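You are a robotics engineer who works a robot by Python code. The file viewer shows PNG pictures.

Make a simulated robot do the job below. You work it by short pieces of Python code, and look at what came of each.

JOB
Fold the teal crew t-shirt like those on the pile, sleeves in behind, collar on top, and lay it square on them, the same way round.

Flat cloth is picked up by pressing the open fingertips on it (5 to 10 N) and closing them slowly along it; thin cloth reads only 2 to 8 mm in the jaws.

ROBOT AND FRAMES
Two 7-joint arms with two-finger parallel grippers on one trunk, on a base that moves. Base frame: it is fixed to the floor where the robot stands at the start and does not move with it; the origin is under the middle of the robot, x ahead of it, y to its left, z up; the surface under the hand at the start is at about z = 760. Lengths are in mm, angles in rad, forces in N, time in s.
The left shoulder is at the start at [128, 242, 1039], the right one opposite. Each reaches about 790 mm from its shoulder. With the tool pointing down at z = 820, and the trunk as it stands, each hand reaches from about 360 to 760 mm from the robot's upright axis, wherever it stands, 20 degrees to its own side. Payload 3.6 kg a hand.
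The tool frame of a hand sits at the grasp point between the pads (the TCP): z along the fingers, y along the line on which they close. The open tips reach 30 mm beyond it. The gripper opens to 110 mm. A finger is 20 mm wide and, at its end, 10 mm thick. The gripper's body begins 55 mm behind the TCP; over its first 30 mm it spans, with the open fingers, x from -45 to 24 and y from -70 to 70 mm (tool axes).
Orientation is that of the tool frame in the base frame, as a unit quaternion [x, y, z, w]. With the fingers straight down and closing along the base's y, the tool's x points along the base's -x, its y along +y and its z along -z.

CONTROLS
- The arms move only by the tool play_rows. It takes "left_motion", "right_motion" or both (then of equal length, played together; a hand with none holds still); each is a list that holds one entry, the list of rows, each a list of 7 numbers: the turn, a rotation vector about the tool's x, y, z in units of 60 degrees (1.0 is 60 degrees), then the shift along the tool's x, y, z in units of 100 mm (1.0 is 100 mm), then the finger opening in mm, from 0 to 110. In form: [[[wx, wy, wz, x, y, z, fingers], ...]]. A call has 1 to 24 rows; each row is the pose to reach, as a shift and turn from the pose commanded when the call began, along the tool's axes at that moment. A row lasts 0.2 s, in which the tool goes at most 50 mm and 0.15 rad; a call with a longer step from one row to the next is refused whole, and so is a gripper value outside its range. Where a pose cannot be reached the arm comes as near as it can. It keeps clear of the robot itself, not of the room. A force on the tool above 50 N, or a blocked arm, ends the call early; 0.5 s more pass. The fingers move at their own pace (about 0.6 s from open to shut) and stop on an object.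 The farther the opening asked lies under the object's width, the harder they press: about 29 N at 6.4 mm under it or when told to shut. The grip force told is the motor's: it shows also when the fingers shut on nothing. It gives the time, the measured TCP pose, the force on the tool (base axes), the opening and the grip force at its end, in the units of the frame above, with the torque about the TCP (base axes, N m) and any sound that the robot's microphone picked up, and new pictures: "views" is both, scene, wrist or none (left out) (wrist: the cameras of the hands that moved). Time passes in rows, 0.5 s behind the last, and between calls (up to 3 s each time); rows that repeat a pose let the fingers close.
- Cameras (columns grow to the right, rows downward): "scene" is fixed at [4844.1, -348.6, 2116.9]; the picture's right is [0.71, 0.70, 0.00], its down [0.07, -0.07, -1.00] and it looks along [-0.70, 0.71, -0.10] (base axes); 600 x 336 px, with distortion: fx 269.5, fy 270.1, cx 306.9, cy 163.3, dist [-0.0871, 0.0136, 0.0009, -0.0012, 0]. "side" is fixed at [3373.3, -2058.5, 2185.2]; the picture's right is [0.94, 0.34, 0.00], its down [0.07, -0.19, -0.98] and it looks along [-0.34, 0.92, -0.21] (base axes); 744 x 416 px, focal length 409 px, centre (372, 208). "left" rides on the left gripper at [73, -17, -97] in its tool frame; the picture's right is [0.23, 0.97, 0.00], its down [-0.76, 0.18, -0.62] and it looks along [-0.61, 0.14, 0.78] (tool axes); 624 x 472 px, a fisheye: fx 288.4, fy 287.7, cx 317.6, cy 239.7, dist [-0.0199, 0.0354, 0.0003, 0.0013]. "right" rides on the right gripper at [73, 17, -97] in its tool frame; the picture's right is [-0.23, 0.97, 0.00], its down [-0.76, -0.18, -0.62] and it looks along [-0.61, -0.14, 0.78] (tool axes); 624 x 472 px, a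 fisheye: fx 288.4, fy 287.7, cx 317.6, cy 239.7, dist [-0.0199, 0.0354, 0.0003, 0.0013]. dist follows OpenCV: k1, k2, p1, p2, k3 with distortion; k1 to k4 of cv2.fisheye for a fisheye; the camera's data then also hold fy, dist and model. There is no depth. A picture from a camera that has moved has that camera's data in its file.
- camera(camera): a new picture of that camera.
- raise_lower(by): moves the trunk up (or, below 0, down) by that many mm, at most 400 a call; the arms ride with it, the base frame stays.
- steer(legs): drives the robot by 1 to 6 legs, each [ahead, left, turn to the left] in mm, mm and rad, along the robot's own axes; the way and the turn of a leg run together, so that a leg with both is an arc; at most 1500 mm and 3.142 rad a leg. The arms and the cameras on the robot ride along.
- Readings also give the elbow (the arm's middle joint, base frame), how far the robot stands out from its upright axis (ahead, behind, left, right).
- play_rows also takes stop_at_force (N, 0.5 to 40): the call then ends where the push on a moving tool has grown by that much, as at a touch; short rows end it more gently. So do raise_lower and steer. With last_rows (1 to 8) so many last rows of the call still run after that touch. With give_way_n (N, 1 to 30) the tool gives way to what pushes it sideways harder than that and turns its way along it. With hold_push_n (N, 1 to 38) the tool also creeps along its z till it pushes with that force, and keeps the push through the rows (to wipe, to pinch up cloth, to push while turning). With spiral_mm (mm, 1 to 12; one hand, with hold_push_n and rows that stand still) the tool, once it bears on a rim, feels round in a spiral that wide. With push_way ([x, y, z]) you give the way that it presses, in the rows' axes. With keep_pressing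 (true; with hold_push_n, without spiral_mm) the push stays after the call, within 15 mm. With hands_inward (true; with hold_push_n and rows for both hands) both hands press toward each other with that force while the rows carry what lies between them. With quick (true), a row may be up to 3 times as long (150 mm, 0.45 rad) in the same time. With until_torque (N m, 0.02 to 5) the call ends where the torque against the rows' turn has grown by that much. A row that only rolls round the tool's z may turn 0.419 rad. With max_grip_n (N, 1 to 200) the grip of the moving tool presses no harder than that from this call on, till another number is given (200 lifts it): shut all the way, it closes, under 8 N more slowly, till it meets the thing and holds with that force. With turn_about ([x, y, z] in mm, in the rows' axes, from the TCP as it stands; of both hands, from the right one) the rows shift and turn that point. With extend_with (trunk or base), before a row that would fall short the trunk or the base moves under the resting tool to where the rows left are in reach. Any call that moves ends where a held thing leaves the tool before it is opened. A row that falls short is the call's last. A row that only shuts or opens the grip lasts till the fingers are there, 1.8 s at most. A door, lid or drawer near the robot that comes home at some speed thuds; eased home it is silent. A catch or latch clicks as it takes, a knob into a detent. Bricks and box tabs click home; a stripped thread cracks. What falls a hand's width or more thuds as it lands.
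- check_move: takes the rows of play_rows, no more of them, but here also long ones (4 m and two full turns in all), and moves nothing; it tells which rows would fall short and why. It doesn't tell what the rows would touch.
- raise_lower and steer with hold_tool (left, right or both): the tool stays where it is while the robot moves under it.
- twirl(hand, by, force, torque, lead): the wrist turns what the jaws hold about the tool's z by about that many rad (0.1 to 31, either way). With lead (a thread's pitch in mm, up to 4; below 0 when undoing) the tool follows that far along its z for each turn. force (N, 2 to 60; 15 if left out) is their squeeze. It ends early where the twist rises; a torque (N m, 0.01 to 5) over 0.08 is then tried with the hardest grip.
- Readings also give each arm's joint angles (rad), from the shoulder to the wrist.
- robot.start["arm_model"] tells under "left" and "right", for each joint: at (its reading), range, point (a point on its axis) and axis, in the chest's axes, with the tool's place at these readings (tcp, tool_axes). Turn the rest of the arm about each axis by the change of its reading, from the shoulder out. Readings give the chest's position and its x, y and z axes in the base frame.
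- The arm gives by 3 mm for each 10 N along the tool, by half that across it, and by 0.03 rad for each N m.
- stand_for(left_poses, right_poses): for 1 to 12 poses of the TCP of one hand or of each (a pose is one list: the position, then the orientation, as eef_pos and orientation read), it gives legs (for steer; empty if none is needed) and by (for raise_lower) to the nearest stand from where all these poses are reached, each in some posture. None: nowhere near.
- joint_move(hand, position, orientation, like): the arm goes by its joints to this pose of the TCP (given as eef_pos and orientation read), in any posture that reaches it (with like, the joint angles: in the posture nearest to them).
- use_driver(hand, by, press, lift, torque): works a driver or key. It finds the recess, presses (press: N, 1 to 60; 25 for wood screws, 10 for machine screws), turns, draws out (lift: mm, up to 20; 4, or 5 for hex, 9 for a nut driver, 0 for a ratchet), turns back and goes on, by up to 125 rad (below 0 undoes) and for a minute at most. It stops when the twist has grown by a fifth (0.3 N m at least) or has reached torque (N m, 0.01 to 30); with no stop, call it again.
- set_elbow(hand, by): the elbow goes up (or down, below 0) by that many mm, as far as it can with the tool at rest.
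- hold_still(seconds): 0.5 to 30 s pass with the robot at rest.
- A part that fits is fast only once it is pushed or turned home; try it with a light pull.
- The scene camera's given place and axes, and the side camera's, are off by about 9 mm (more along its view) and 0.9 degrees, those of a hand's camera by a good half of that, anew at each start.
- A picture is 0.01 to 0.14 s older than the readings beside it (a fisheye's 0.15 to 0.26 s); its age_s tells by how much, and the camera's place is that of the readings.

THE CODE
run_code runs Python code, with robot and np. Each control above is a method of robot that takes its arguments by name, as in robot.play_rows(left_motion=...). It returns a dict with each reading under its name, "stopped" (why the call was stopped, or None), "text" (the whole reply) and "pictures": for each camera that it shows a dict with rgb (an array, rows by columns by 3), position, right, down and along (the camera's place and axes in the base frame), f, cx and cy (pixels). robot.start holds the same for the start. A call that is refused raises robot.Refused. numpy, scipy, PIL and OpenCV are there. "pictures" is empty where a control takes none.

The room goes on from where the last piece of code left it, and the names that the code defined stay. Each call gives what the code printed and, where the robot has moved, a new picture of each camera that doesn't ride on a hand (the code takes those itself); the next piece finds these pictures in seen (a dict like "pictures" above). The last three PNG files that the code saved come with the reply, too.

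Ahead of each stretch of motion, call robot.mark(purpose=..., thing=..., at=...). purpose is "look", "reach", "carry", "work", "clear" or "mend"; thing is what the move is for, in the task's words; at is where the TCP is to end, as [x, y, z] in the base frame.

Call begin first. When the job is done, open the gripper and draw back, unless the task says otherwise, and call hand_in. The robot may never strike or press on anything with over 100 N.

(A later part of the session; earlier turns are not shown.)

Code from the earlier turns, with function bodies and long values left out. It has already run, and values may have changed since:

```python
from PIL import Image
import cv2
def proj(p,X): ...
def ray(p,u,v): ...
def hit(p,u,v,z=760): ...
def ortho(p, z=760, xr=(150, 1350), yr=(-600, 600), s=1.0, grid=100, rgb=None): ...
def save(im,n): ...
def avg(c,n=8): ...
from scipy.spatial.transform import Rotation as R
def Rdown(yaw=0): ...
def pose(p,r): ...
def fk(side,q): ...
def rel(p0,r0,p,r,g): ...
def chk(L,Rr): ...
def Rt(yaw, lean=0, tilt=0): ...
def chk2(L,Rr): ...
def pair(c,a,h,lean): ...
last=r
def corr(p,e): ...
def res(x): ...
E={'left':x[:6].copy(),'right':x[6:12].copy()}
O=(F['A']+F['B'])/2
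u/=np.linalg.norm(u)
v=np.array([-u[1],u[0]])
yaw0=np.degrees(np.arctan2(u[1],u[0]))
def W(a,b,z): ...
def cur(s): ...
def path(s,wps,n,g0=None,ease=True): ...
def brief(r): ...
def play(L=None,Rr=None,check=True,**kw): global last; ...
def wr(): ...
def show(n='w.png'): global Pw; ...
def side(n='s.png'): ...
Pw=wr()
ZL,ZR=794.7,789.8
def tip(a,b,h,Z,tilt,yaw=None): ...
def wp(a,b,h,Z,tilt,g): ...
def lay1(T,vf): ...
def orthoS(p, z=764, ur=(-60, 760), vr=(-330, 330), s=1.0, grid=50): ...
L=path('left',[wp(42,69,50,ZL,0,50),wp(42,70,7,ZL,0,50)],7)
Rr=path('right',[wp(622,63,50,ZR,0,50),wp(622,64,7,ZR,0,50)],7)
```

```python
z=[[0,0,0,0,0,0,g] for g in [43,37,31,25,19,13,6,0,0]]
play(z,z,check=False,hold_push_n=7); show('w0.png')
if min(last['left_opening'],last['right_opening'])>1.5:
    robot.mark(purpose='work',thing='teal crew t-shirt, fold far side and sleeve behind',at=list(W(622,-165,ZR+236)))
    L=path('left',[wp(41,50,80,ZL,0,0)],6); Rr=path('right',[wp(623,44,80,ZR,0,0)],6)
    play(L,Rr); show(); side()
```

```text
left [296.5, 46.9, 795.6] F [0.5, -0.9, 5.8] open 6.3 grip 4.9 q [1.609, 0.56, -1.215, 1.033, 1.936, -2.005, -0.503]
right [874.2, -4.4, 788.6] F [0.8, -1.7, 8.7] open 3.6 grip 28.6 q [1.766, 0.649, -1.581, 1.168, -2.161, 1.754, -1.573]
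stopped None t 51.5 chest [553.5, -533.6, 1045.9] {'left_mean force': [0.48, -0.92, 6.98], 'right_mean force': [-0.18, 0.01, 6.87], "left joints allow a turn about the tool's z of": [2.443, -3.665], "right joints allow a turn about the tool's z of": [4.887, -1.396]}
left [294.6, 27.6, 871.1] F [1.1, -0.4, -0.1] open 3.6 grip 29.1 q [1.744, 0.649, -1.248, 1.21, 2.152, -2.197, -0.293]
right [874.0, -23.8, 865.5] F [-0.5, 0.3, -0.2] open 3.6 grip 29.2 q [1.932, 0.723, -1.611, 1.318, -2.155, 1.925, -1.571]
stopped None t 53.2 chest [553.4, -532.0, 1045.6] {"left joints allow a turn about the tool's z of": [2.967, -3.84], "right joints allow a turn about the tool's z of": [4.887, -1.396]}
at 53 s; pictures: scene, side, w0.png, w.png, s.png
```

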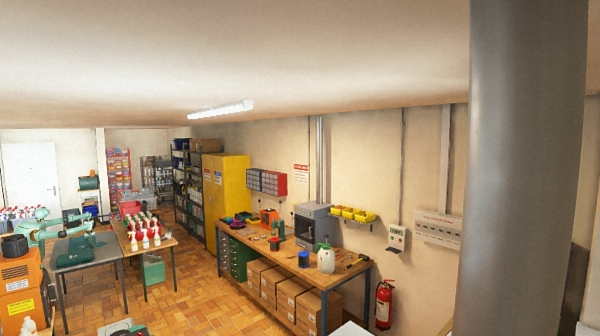

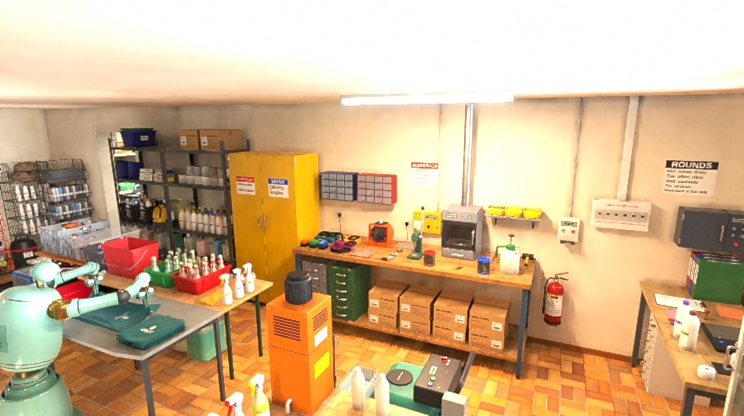

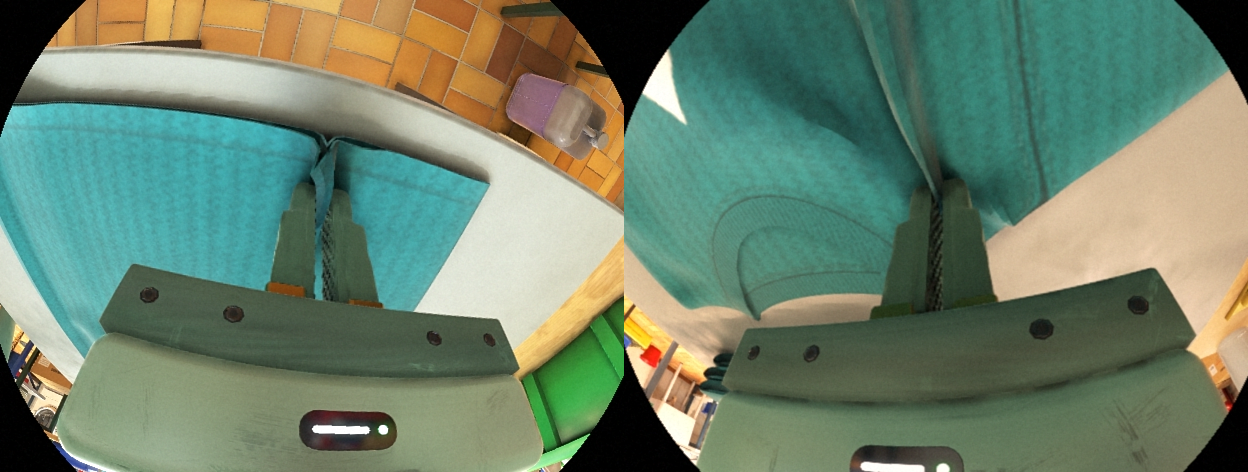

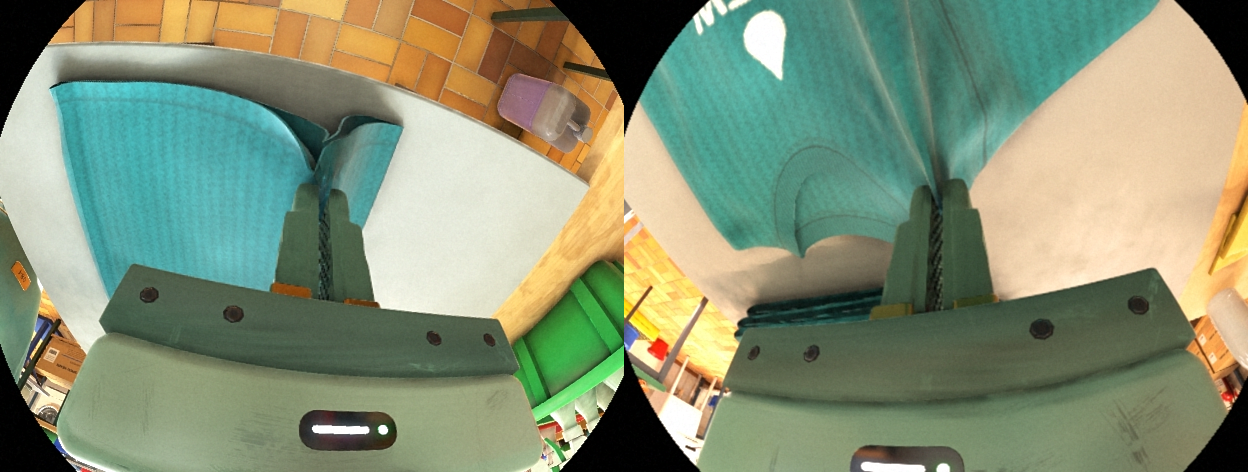

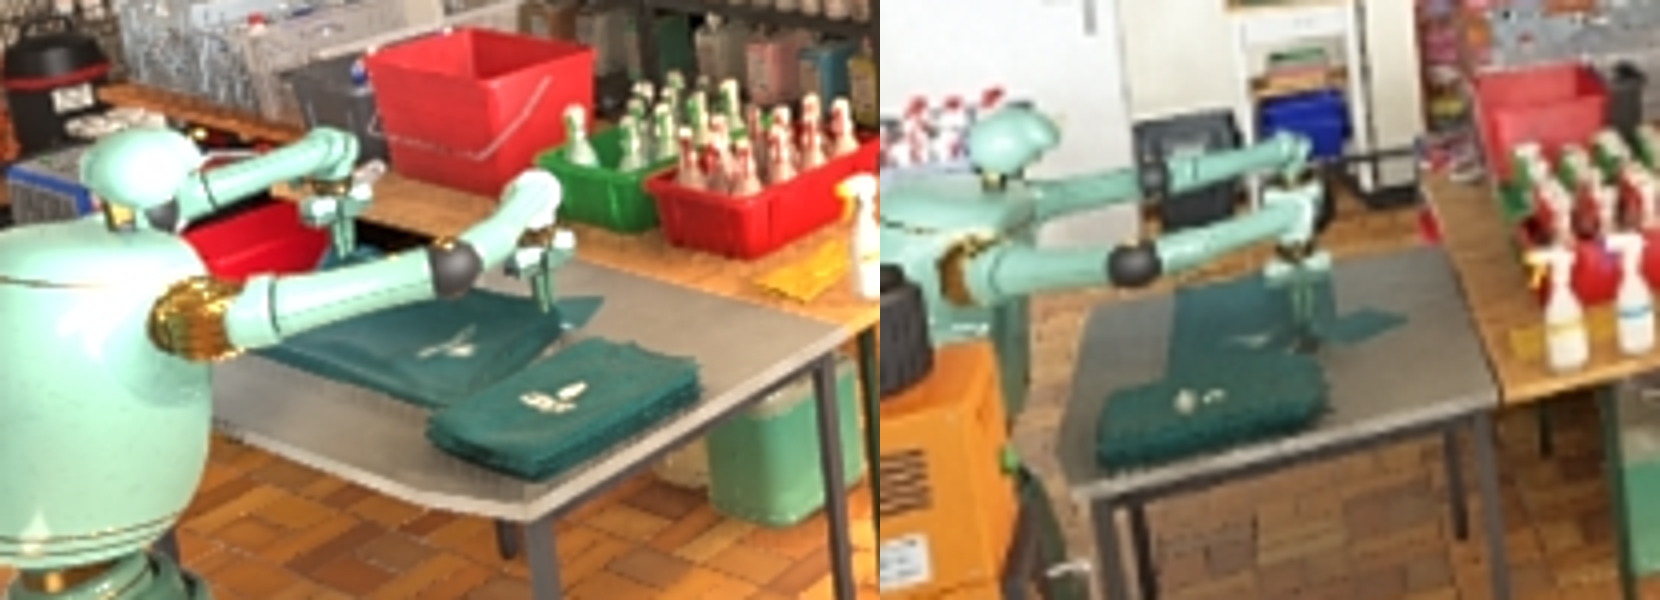

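```python
save(np.hstack([orthoS(Pw['left'],z=771,ur=(-60,340),vr=(-280,230),s=1.5),orthoS(Pw['right'],z=768,ur=(440,840),vr=(-280,230),s=1.5)]),'o.png')
```

```text
at 53 s; pictures: o.png
```

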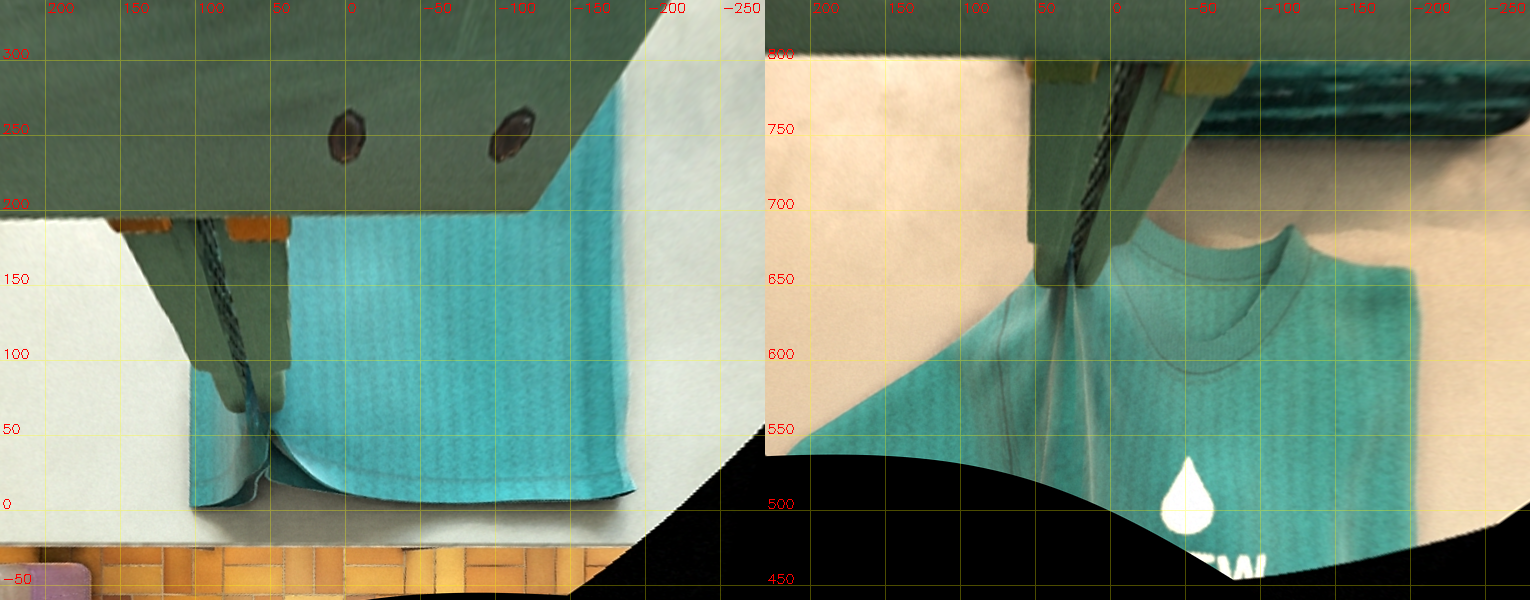

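```python
arc=[(8,148),(-42,196),(-92,224),(-140,234)]
L=path('left',[wp(41,b,h,ZL,0,0) for b,h in arc],14); Rr=path('right',[wp(624,b-11,h,ZR,0,0) for b,h in arc],14)
play(L,Rr); show(); side()
```

```text
left [279.2, -162.5, 1027.9] F [0.6, -0.3, 0.1] open 3.6 grip 29.4 q [2.351, 1.075, -1.548, 1.967, 2.868, -2.396, 0.278]
right [859.7, -219.2, 1023.9] F [-0.2, 0.4, -0.3] open 3.6 grip 28.8 q [2.358, 1.098, -1.536, 2.058, -2.042, 2.379, -1.417]
stopped None t 56.6 chest [553.4, -532.3, 1045.8] {"left joints allow a turn about the tool's z of": [3.142, -3.142], "right joints allow a turn about the tool's z of": [4.712, -1.571]}
at 58 s; pictures: scene, side, w.png, s.png
```

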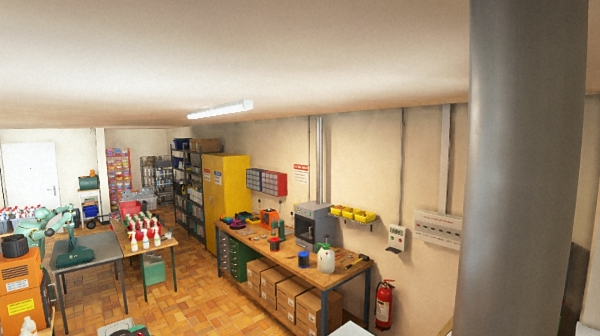

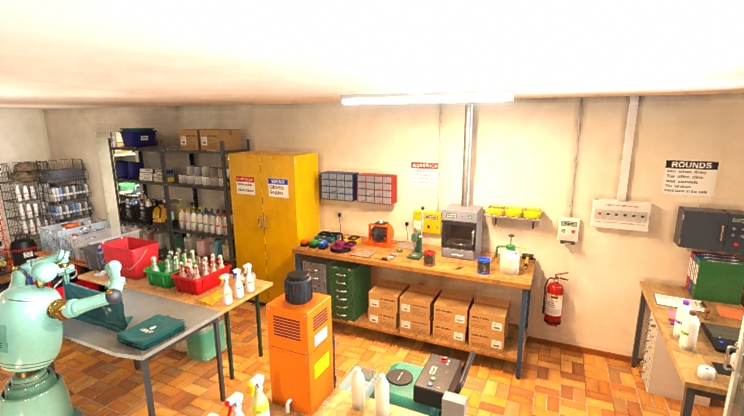

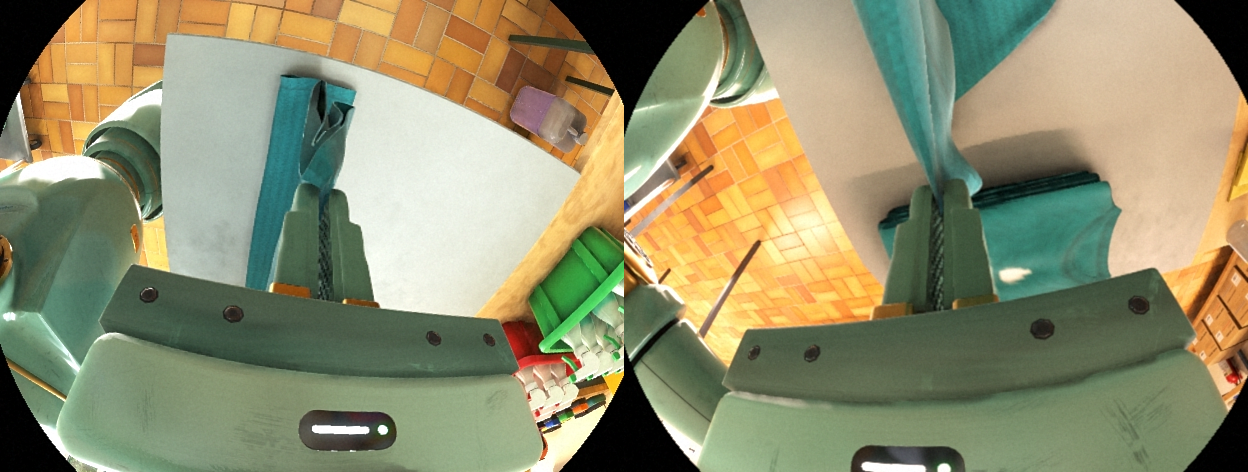

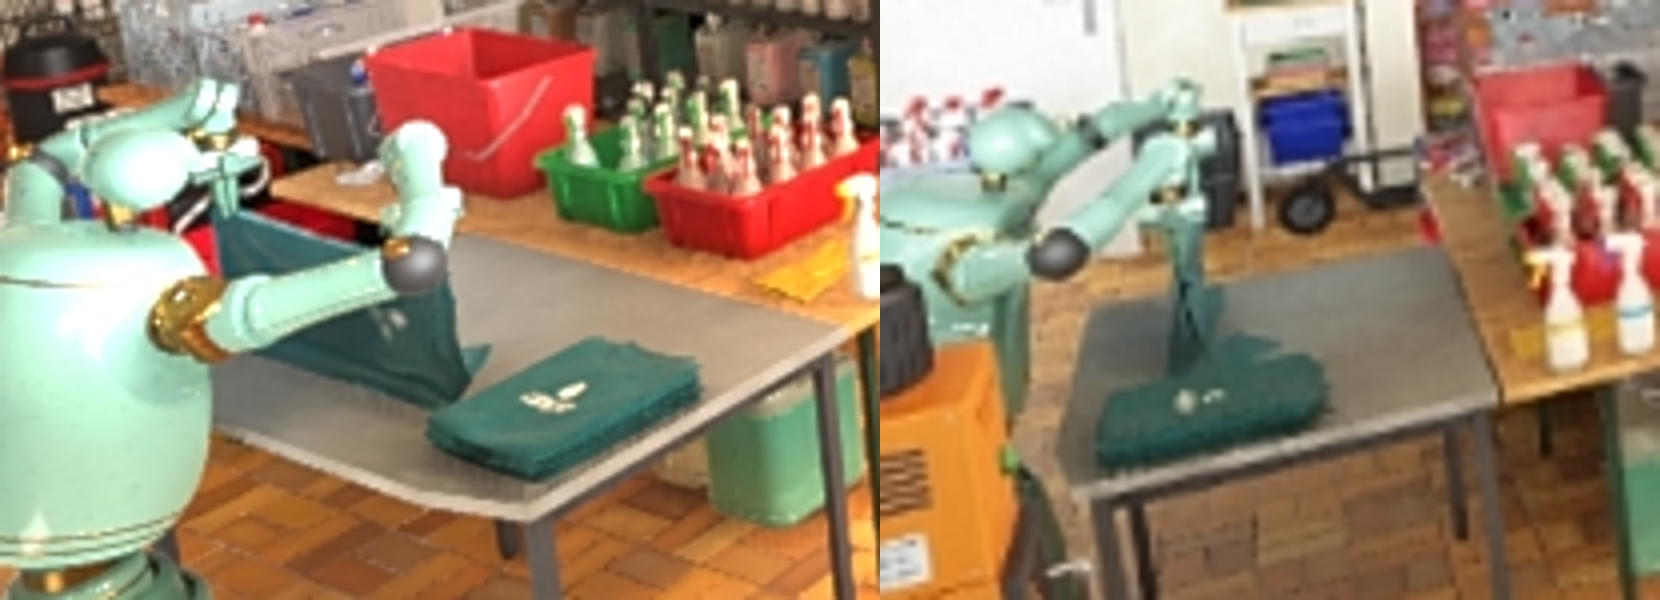

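```python
def lay2(T):
    L=path('left',[wp(41,-32,130,ZL,T*.4,0),wp(41,48,42,ZL,T*.85,0),wp(41,77,11,ZL,T,0)],22)
    Rr=path('right',[wp(624,-45,130,ZR,T*.4,0),wp(624,35,42,ZR,T*.85,0),wp(624,64,11,ZR,T,0)],22)
    return L,Rr
for T2 in [10,6,3,0]:
    L,Rr=lay2(T2); t=robot.check_move(left_motion=[L],right_motion=[Rr])['text']; print(T2,t[:200])
    if 'every row' in t: break
robot.mark(purpose='work',thing='teal crew t-shirt, fold far side and sleeve behind',at=list(tip(624,64,11,ZR,T2)[0]))
play(L,Rr); show(); side()
save(np.hstack([orthoS(Pw['left'],z=773,ur=(-60,240),vr=(-280,230),s=1.5),orthoS(Pw['right'],z=768,ur=(500,800),vr=(-280,230),s=1.5)]),'o.png')
```

```text
10 every row is in reach
left [297.7, 60.8, 805.5] F [0.3, -0.5, 0.6] open 3.3 grip 29.0 q [1.744, 0.344, -1.363, 0.555, 2.128, -2.121, -0.658]
right [876.9, 0.9, 800.3] F [-0.6, 0.3, 0.5] open 3.6 grip 28.6 q [1.843, 0.494, -1.714, 0.857, -2.056, 1.941, -1.829]
stopped None t 62.4 chest [553.5, -532.2, 1045.8] {"left joints allow a turn about the tool's z of": [2.269, -3.84], "right joints allow a turn about the tool's z of": [5.061, -1.222]}
at 62 s; pictures: scene, side, w.png, s.png, o.png
```

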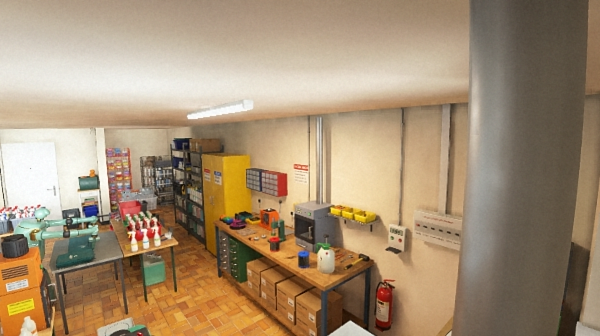

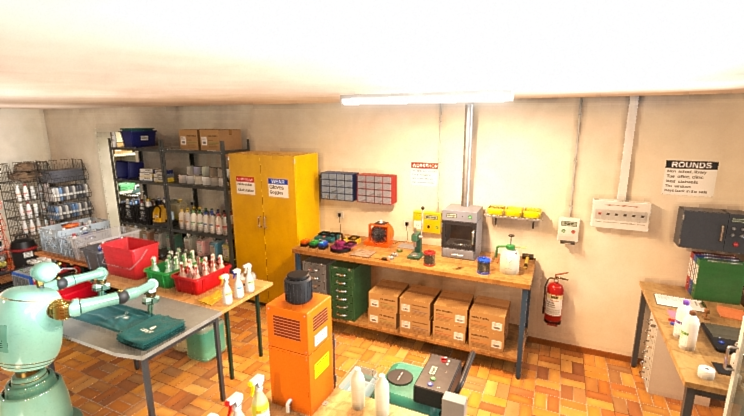

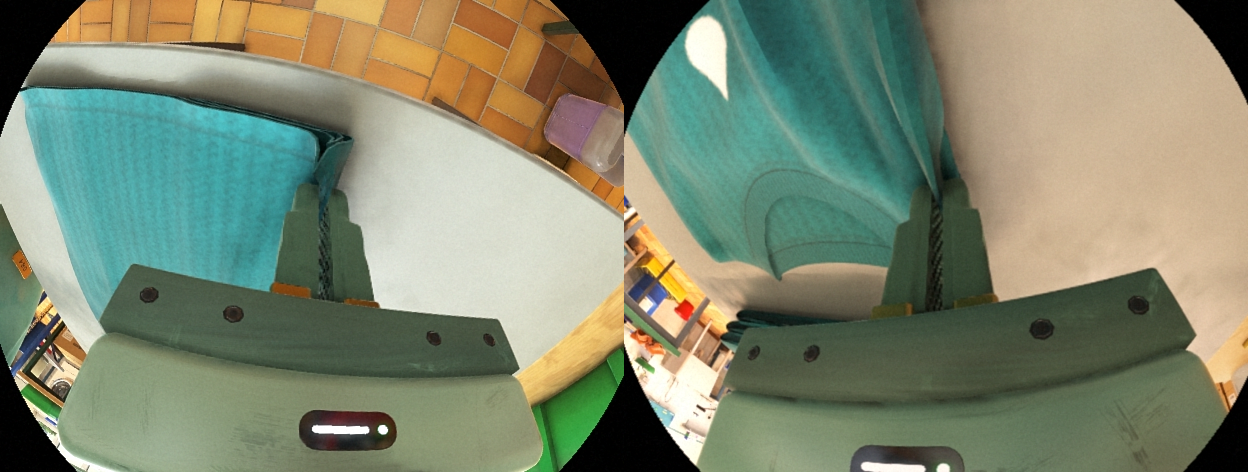

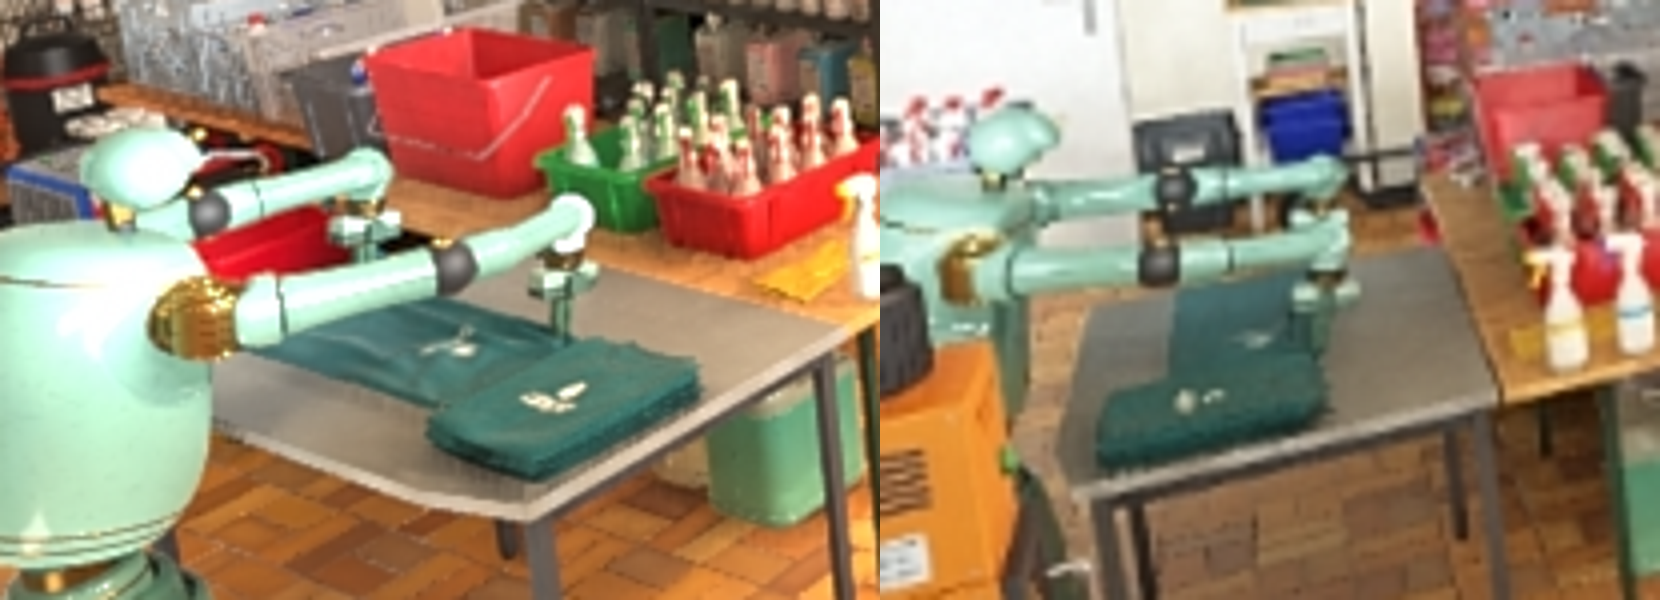

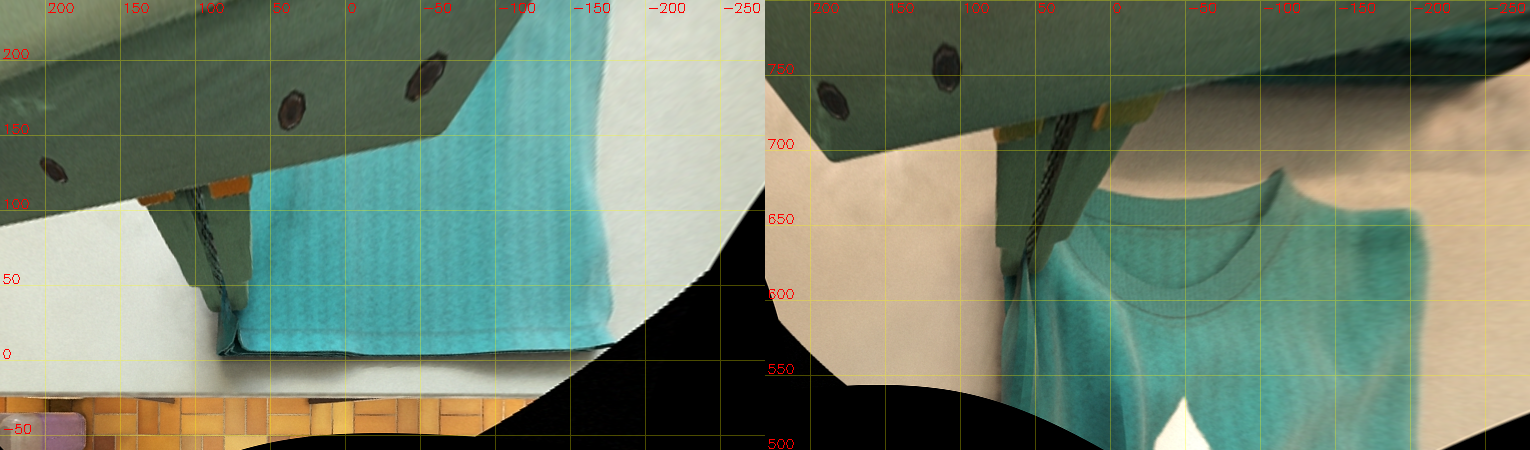

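```python
robot.mark(purpose='clear',thing='teal crew t-shirt',at=list(W(624,74,ZR+70)))
L=path('left',[wp(41,81,12,ZL,9,22)+(1,),wp(41,90,21,ZL,5,36)+(1.7,),wp(41,88,75,ZL,0,44)+(3,)],8,ease=False)
Rr=path('right',[wp(624,68,12,ZR,9,22)+(1,),wp(624,78,21,ZR,5,36)+(1.7,),wp(624,76,75,ZR,0,44)+(3,)],8,ease=False)
play(L,Rr); show(); side()
save(np.hstack([orthoS(Pw['left'],z=773,ur=(-60,340),vr=(-280,230),s=1.5),orthoS(Pw['right'],z=768,ur=(440,840),vr=(-280,230),s=1.5)]),'o.png')
```

```text
left [297.3, 65.8, 869.4] F [0.0, -0.4, 0.2] open 43.5 grip 0.0 q [1.815, 0.513, -1.339, 0.904, 2.119, -2.096, -0.501]
right [877.9, 7.4, 864.4] F [0.3, 0.0, 0.5] open 44.4 grip 0.1 q [1.953, 0.616, -1.667, 1.1, -2.096, 1.89, -1.674]
stopped None t 65.0 chest [553.4, -532.0, 1045.8] {"left joints allow a turn about the tool's z of": [2.618, -3.84], "right joints allow a turn about the tool's z of": [4.887, -1.396]}
at 65 s; pictures: scene, side, w.png, s.png, o.png
```

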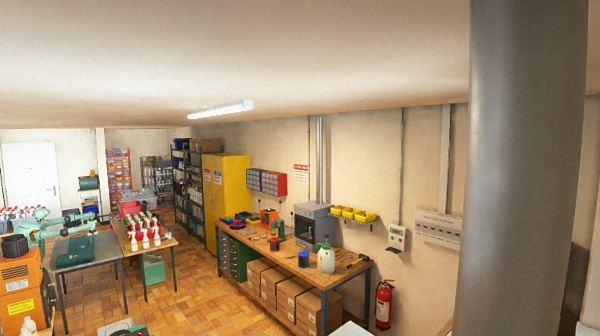

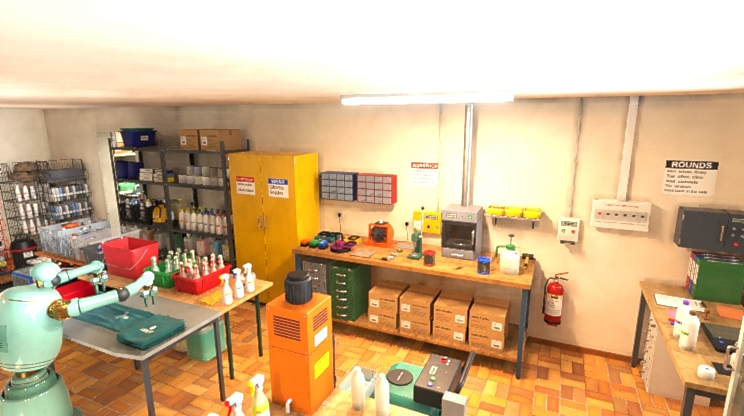

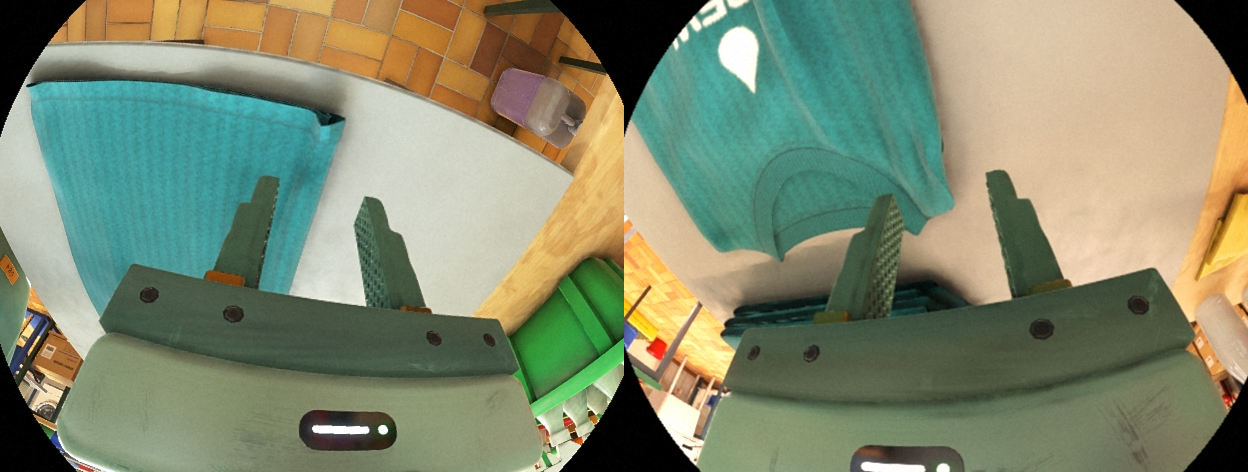

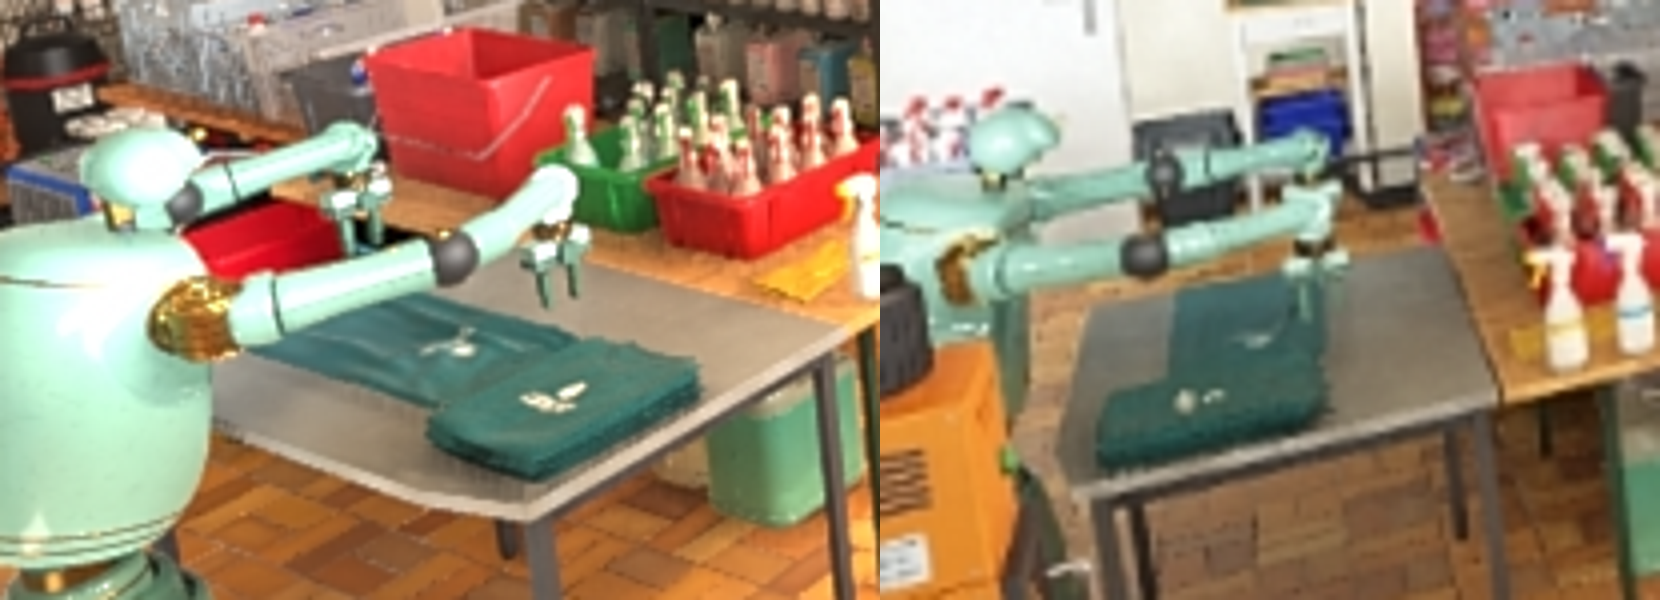

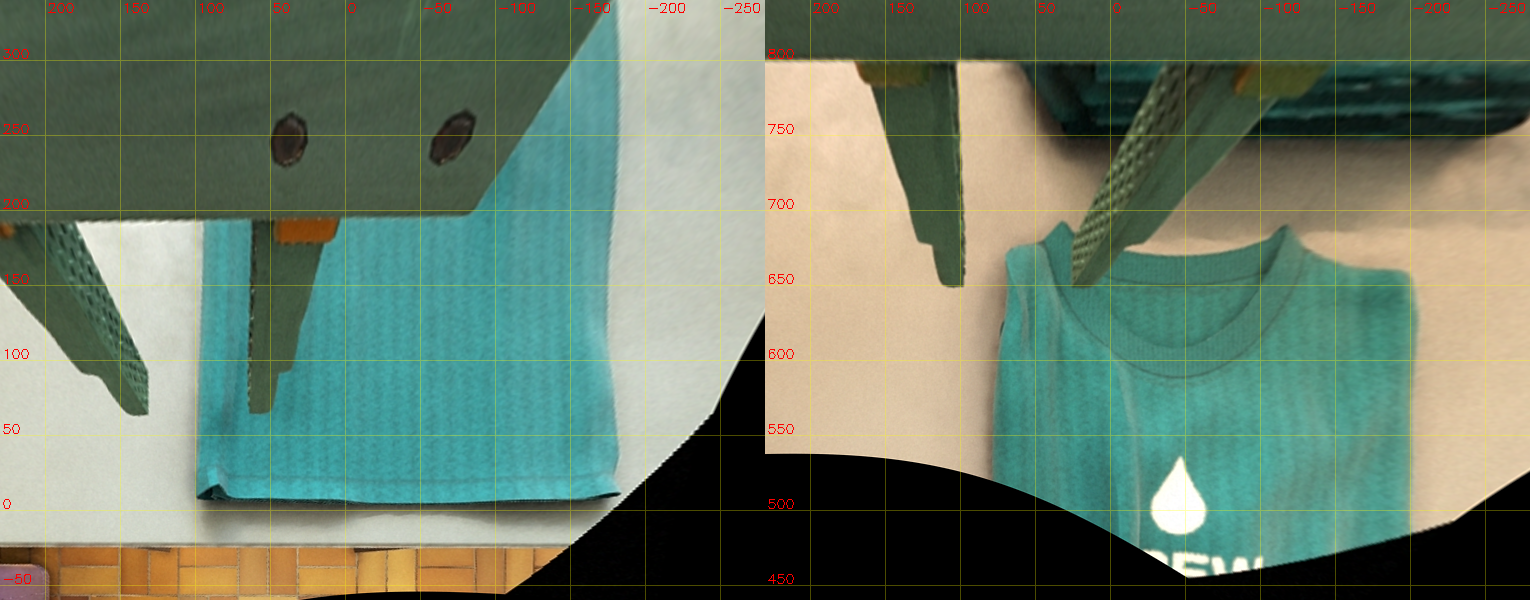

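```python
def pair(cu,cv,ztip,a,T=0,h=105,lean=0):
    out=[]
    for s,sg,dz in [('left',1,2.5),('right',-1,-2.5)]:
        r=Rdown(yaw0-90+a)*R.from_euler('x',T,degrees=True)*R.from_euler('y',-sg*lean,degrees=True)
        d=Rdown(yaw0-90+a).apply([1,0,0])
        t=W(cu,cv,ztip+dz)+sg*h*d
        out.append((t-r.apply([0,0,30]),r))
    return out
def tryseq(seq,pre=True):
    pl_,rl_=cur('left'); pr_,rr_=cur('right'); L=[];Rr=[]
    if pre:
        L.append(rel(pl_,rl_,W(200,70,900),Rdown(yaw0-45),50)); Rr.append(rel(pr_,rr_,W(520,-80,900),Rdown(yaw0-45),50))
    for w in seq:
        l,r=pair(*w); L.append(rel(pl_,rl_,l[0],l[1],50)); Rr.append(rel(pr_,rr_,r[0],r[1],50))
    t=robot.check_move(left_motion=[L],right_motion=[Rr])['text']
    import re
    return re.sub(r'; (another posture|with extend_with)[^)]*\)',')',t.replace(' (1 is at the shoulder)','')).replace('\n',' | ')
rb=np.array(last['robot x, y, heading'][:2]); print('robot in shirt frame',(rb-O)@u,(rb-O)@v)
base=[(348,-50,880,0),(348,-50,765,0)]
for name,seq in {
 'vert':[(348,-50,900,0),(348,-50,1000,0),(348,-50,1050,0),(348,-50,1110,0)],
 'vert30':[(348,-50,900,0),(348,-50,1000,10),(348,-50,1060,20,-10),(348,-50,1110,35,-25),(348,-30,1160,60,-40),(348,0,1190,90,-50),(348,130,1170,90,-55),(348,-30,1000,90,-35),(348,-180,830,90,-10)],
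 'tilt':[(348,-50,900,0,-10),(348,-50,1000,0,-20),(348,-50,1060,0,-25),(348,-50,1110,0,-30),(348,-30,1160,45,-40),(348,0,1190,90,-50),(348,130,1170,90,-55),(348,-30,1000,90,-35),(348,-180,830,90,-10)],
 'near':[(348,-60,900,0,-10),(348,-80,1000,5,-15),(348,-90,1060,10,-20),(348,-90,1110,20,-25),(348,-60,1160,55,-40),(348,0,1190,90,-50),(348,130,1170,90,-55),(348,-30,1000,90,-35),(348,-180,830,90,-10)],
}.items(): print(name,tryseq(base+seq))
```

```text
robot in shirt frame 344.65208564623316 -596.78658098719
vert left hand would fall short: row 5, 6, 7 (row 5: the arm is stretched; short by 25.0 mm and 0.0 rad; no clear posture reaches the last pose from here; it does with the base 200.0 mm ahead and 0.0 to the left)
vert30 every row is in reach
tilt left hand would fall short: row 7 (row 7: the arm is stretched; short by 10.0 mm and 0.017 rad)
near every row is in reach
at 65 s; pictures: scene, side
```

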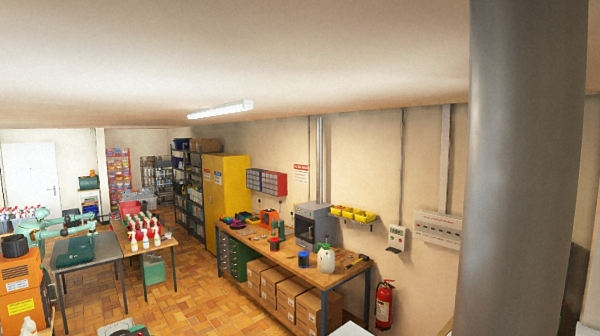

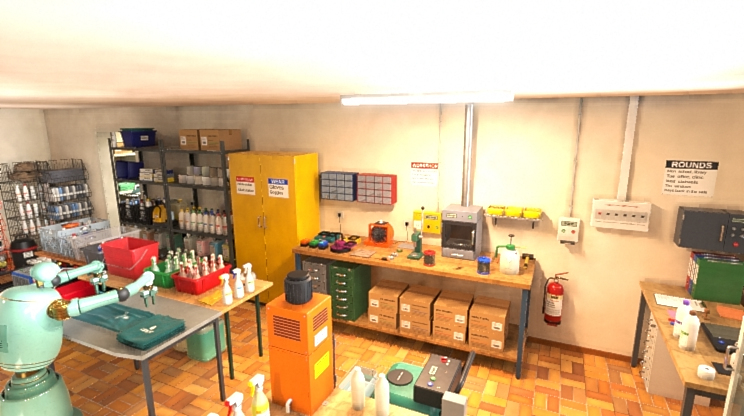

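```python
print(tryseq(base+[(348,-52,900,0,-10),(348,-58,1000,0,-22),(348,-64,1060,0,-28),(348,-68,1110,3,-33),(348,-40,1160,45,-42),(348,0,1190,90,-50),(348,140,1170,90,-55),(348,-20,1000,90,-42),(348,-165,830,90,-25)]))
l,r=pair(348,-48,890,0)
robot.mark(purpose='reach',thing='teal crew t-shirt, middle line',at=list(pair(348,-48,765,0)[1][0]))
L=path('left',[(W(190,72,910),Rdown(yaw0-45),52),(l[0],l[1],60)],16); Rr=path('right',[(W(520,-75,905),Rdown(yaw0-45),52),(r[0],r[1],60)],16)
play(L,Rr); show(); side()
save(np.hstack([orthoS(Pw['left'],z=772,ur=(-60,760),vr=(-280,180),s=1.3),orthoS(Pw['right'],z=772,ur=(-60,760),vr=(-280,180),s=1.3)]),'o.png')
```

```text
every row is in reach
left [600.9, 10.7, 922.6] F [0.1, 0.1, 0.2] open 58.8 grip 0.1 q [1.892, -0.18, -1.175, 0.613, 2.077, -2.271, -1.581]
right [584.6, -200.2, 916.9] F [0.2, 0.0, 0.3] open 58.5 grip 0.0 q [1.833, 0.246, -1.306, 1.906, -2.377, 2.311, 0.831]
stopped None t 68.4 chest [553.4, -532.0, 1045.3] {"left joints allow a turn about the tool's z of": [1.396, -4.887], "right joints allow a turn about the tool's z of": [2.443, -4.014]}
at 68 s; pictures: scene, side, w.png, s.png, o.png
```

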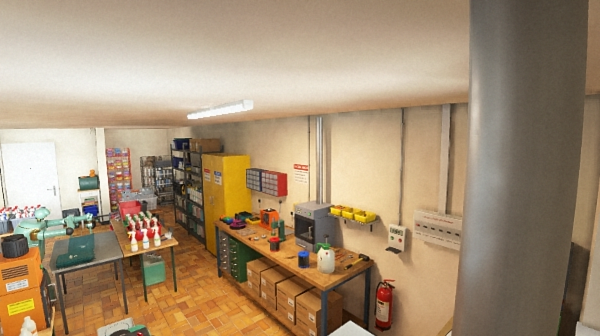

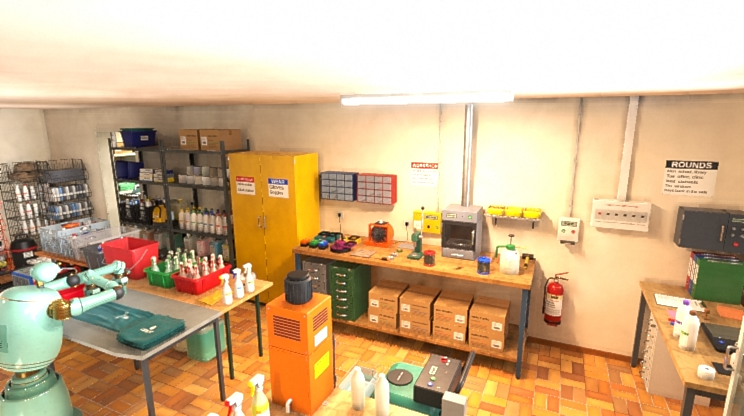

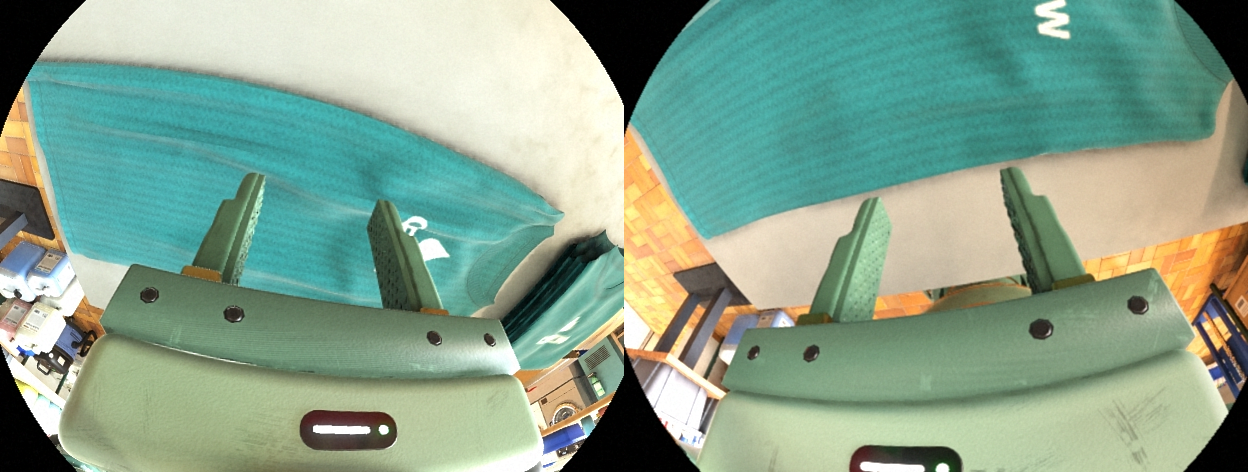

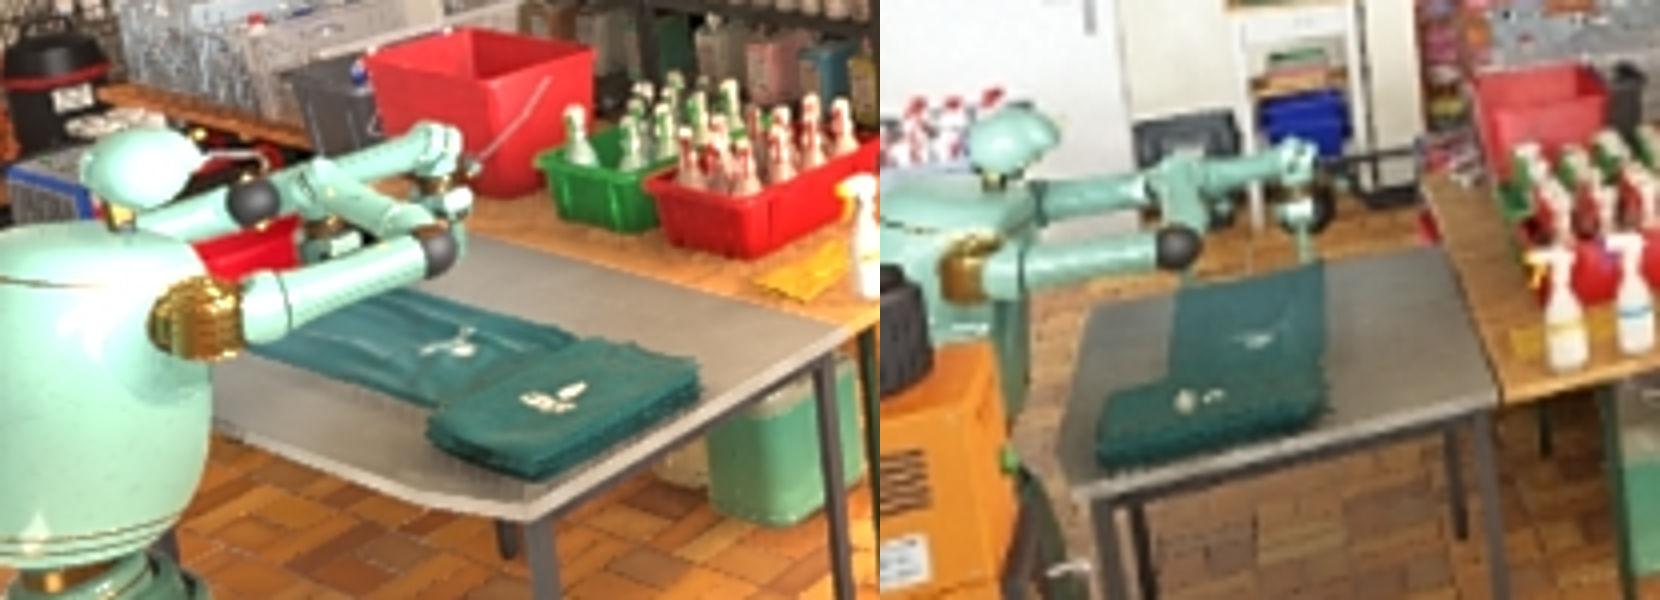

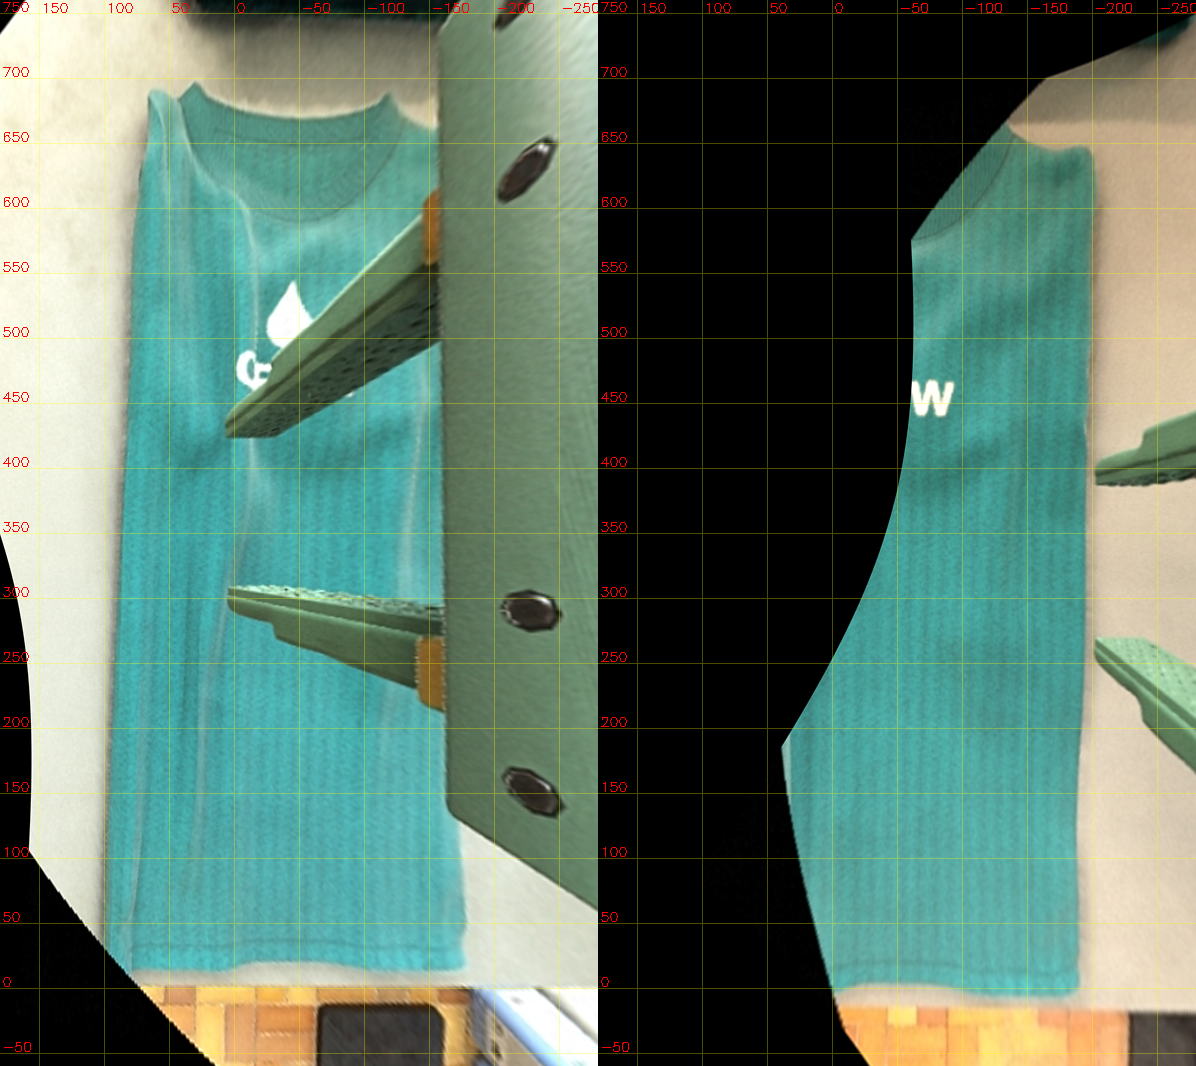

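```python
raw={c:robot.camera(camera=c)['pictures'][c] for c in ['left','right']}; st3=last; P3raw=raw
def overlay(p,s,state,w,box,k=6,col=(255,0,0),im=None):
    p0=np.array(state[s+'_eef_pos']); r0=R.from_quat(state[s+'_orientation'])
    x0,y0,x1,y1=box
    if im is None: im=np.array(Image.fromarray(p['rgb'][y0:y1,x0:x1]).resize(((x1-x0)*k,(y1-y0)*k),Image.BICUBIC))
    for sg in (1,-1):
        pts=np.array([[10,sg*w/2,30],[10,sg*(w/2+10),30],[-10,sg*(w/2+10),30],[-10,sg*w/2,30],[10,sg*w/2,30],[10,sg*w/2,-30]],float)
        uv=(proj(p,p0+r0.apply(pts))-[x0,y0]+0.5)*k
        cv2.polylines(im,[uv.round().astype(np.int32)],False,col,1)
    return im
ims=[]
for s,box in [('left',(190,155,450,265)),('right',(180,155,440,265))]:
    im=overlay(raw[s],s,last,last[s+'_opening'],box); im=overlay(corr(raw[s],E[s]),s,last,last[s+'_opening'],box,col=(0,0,255),im=im); ims.append(im)
save(np.vstack(ims),'f.png')
```

```text
at 68 s; pictures: f.png
```

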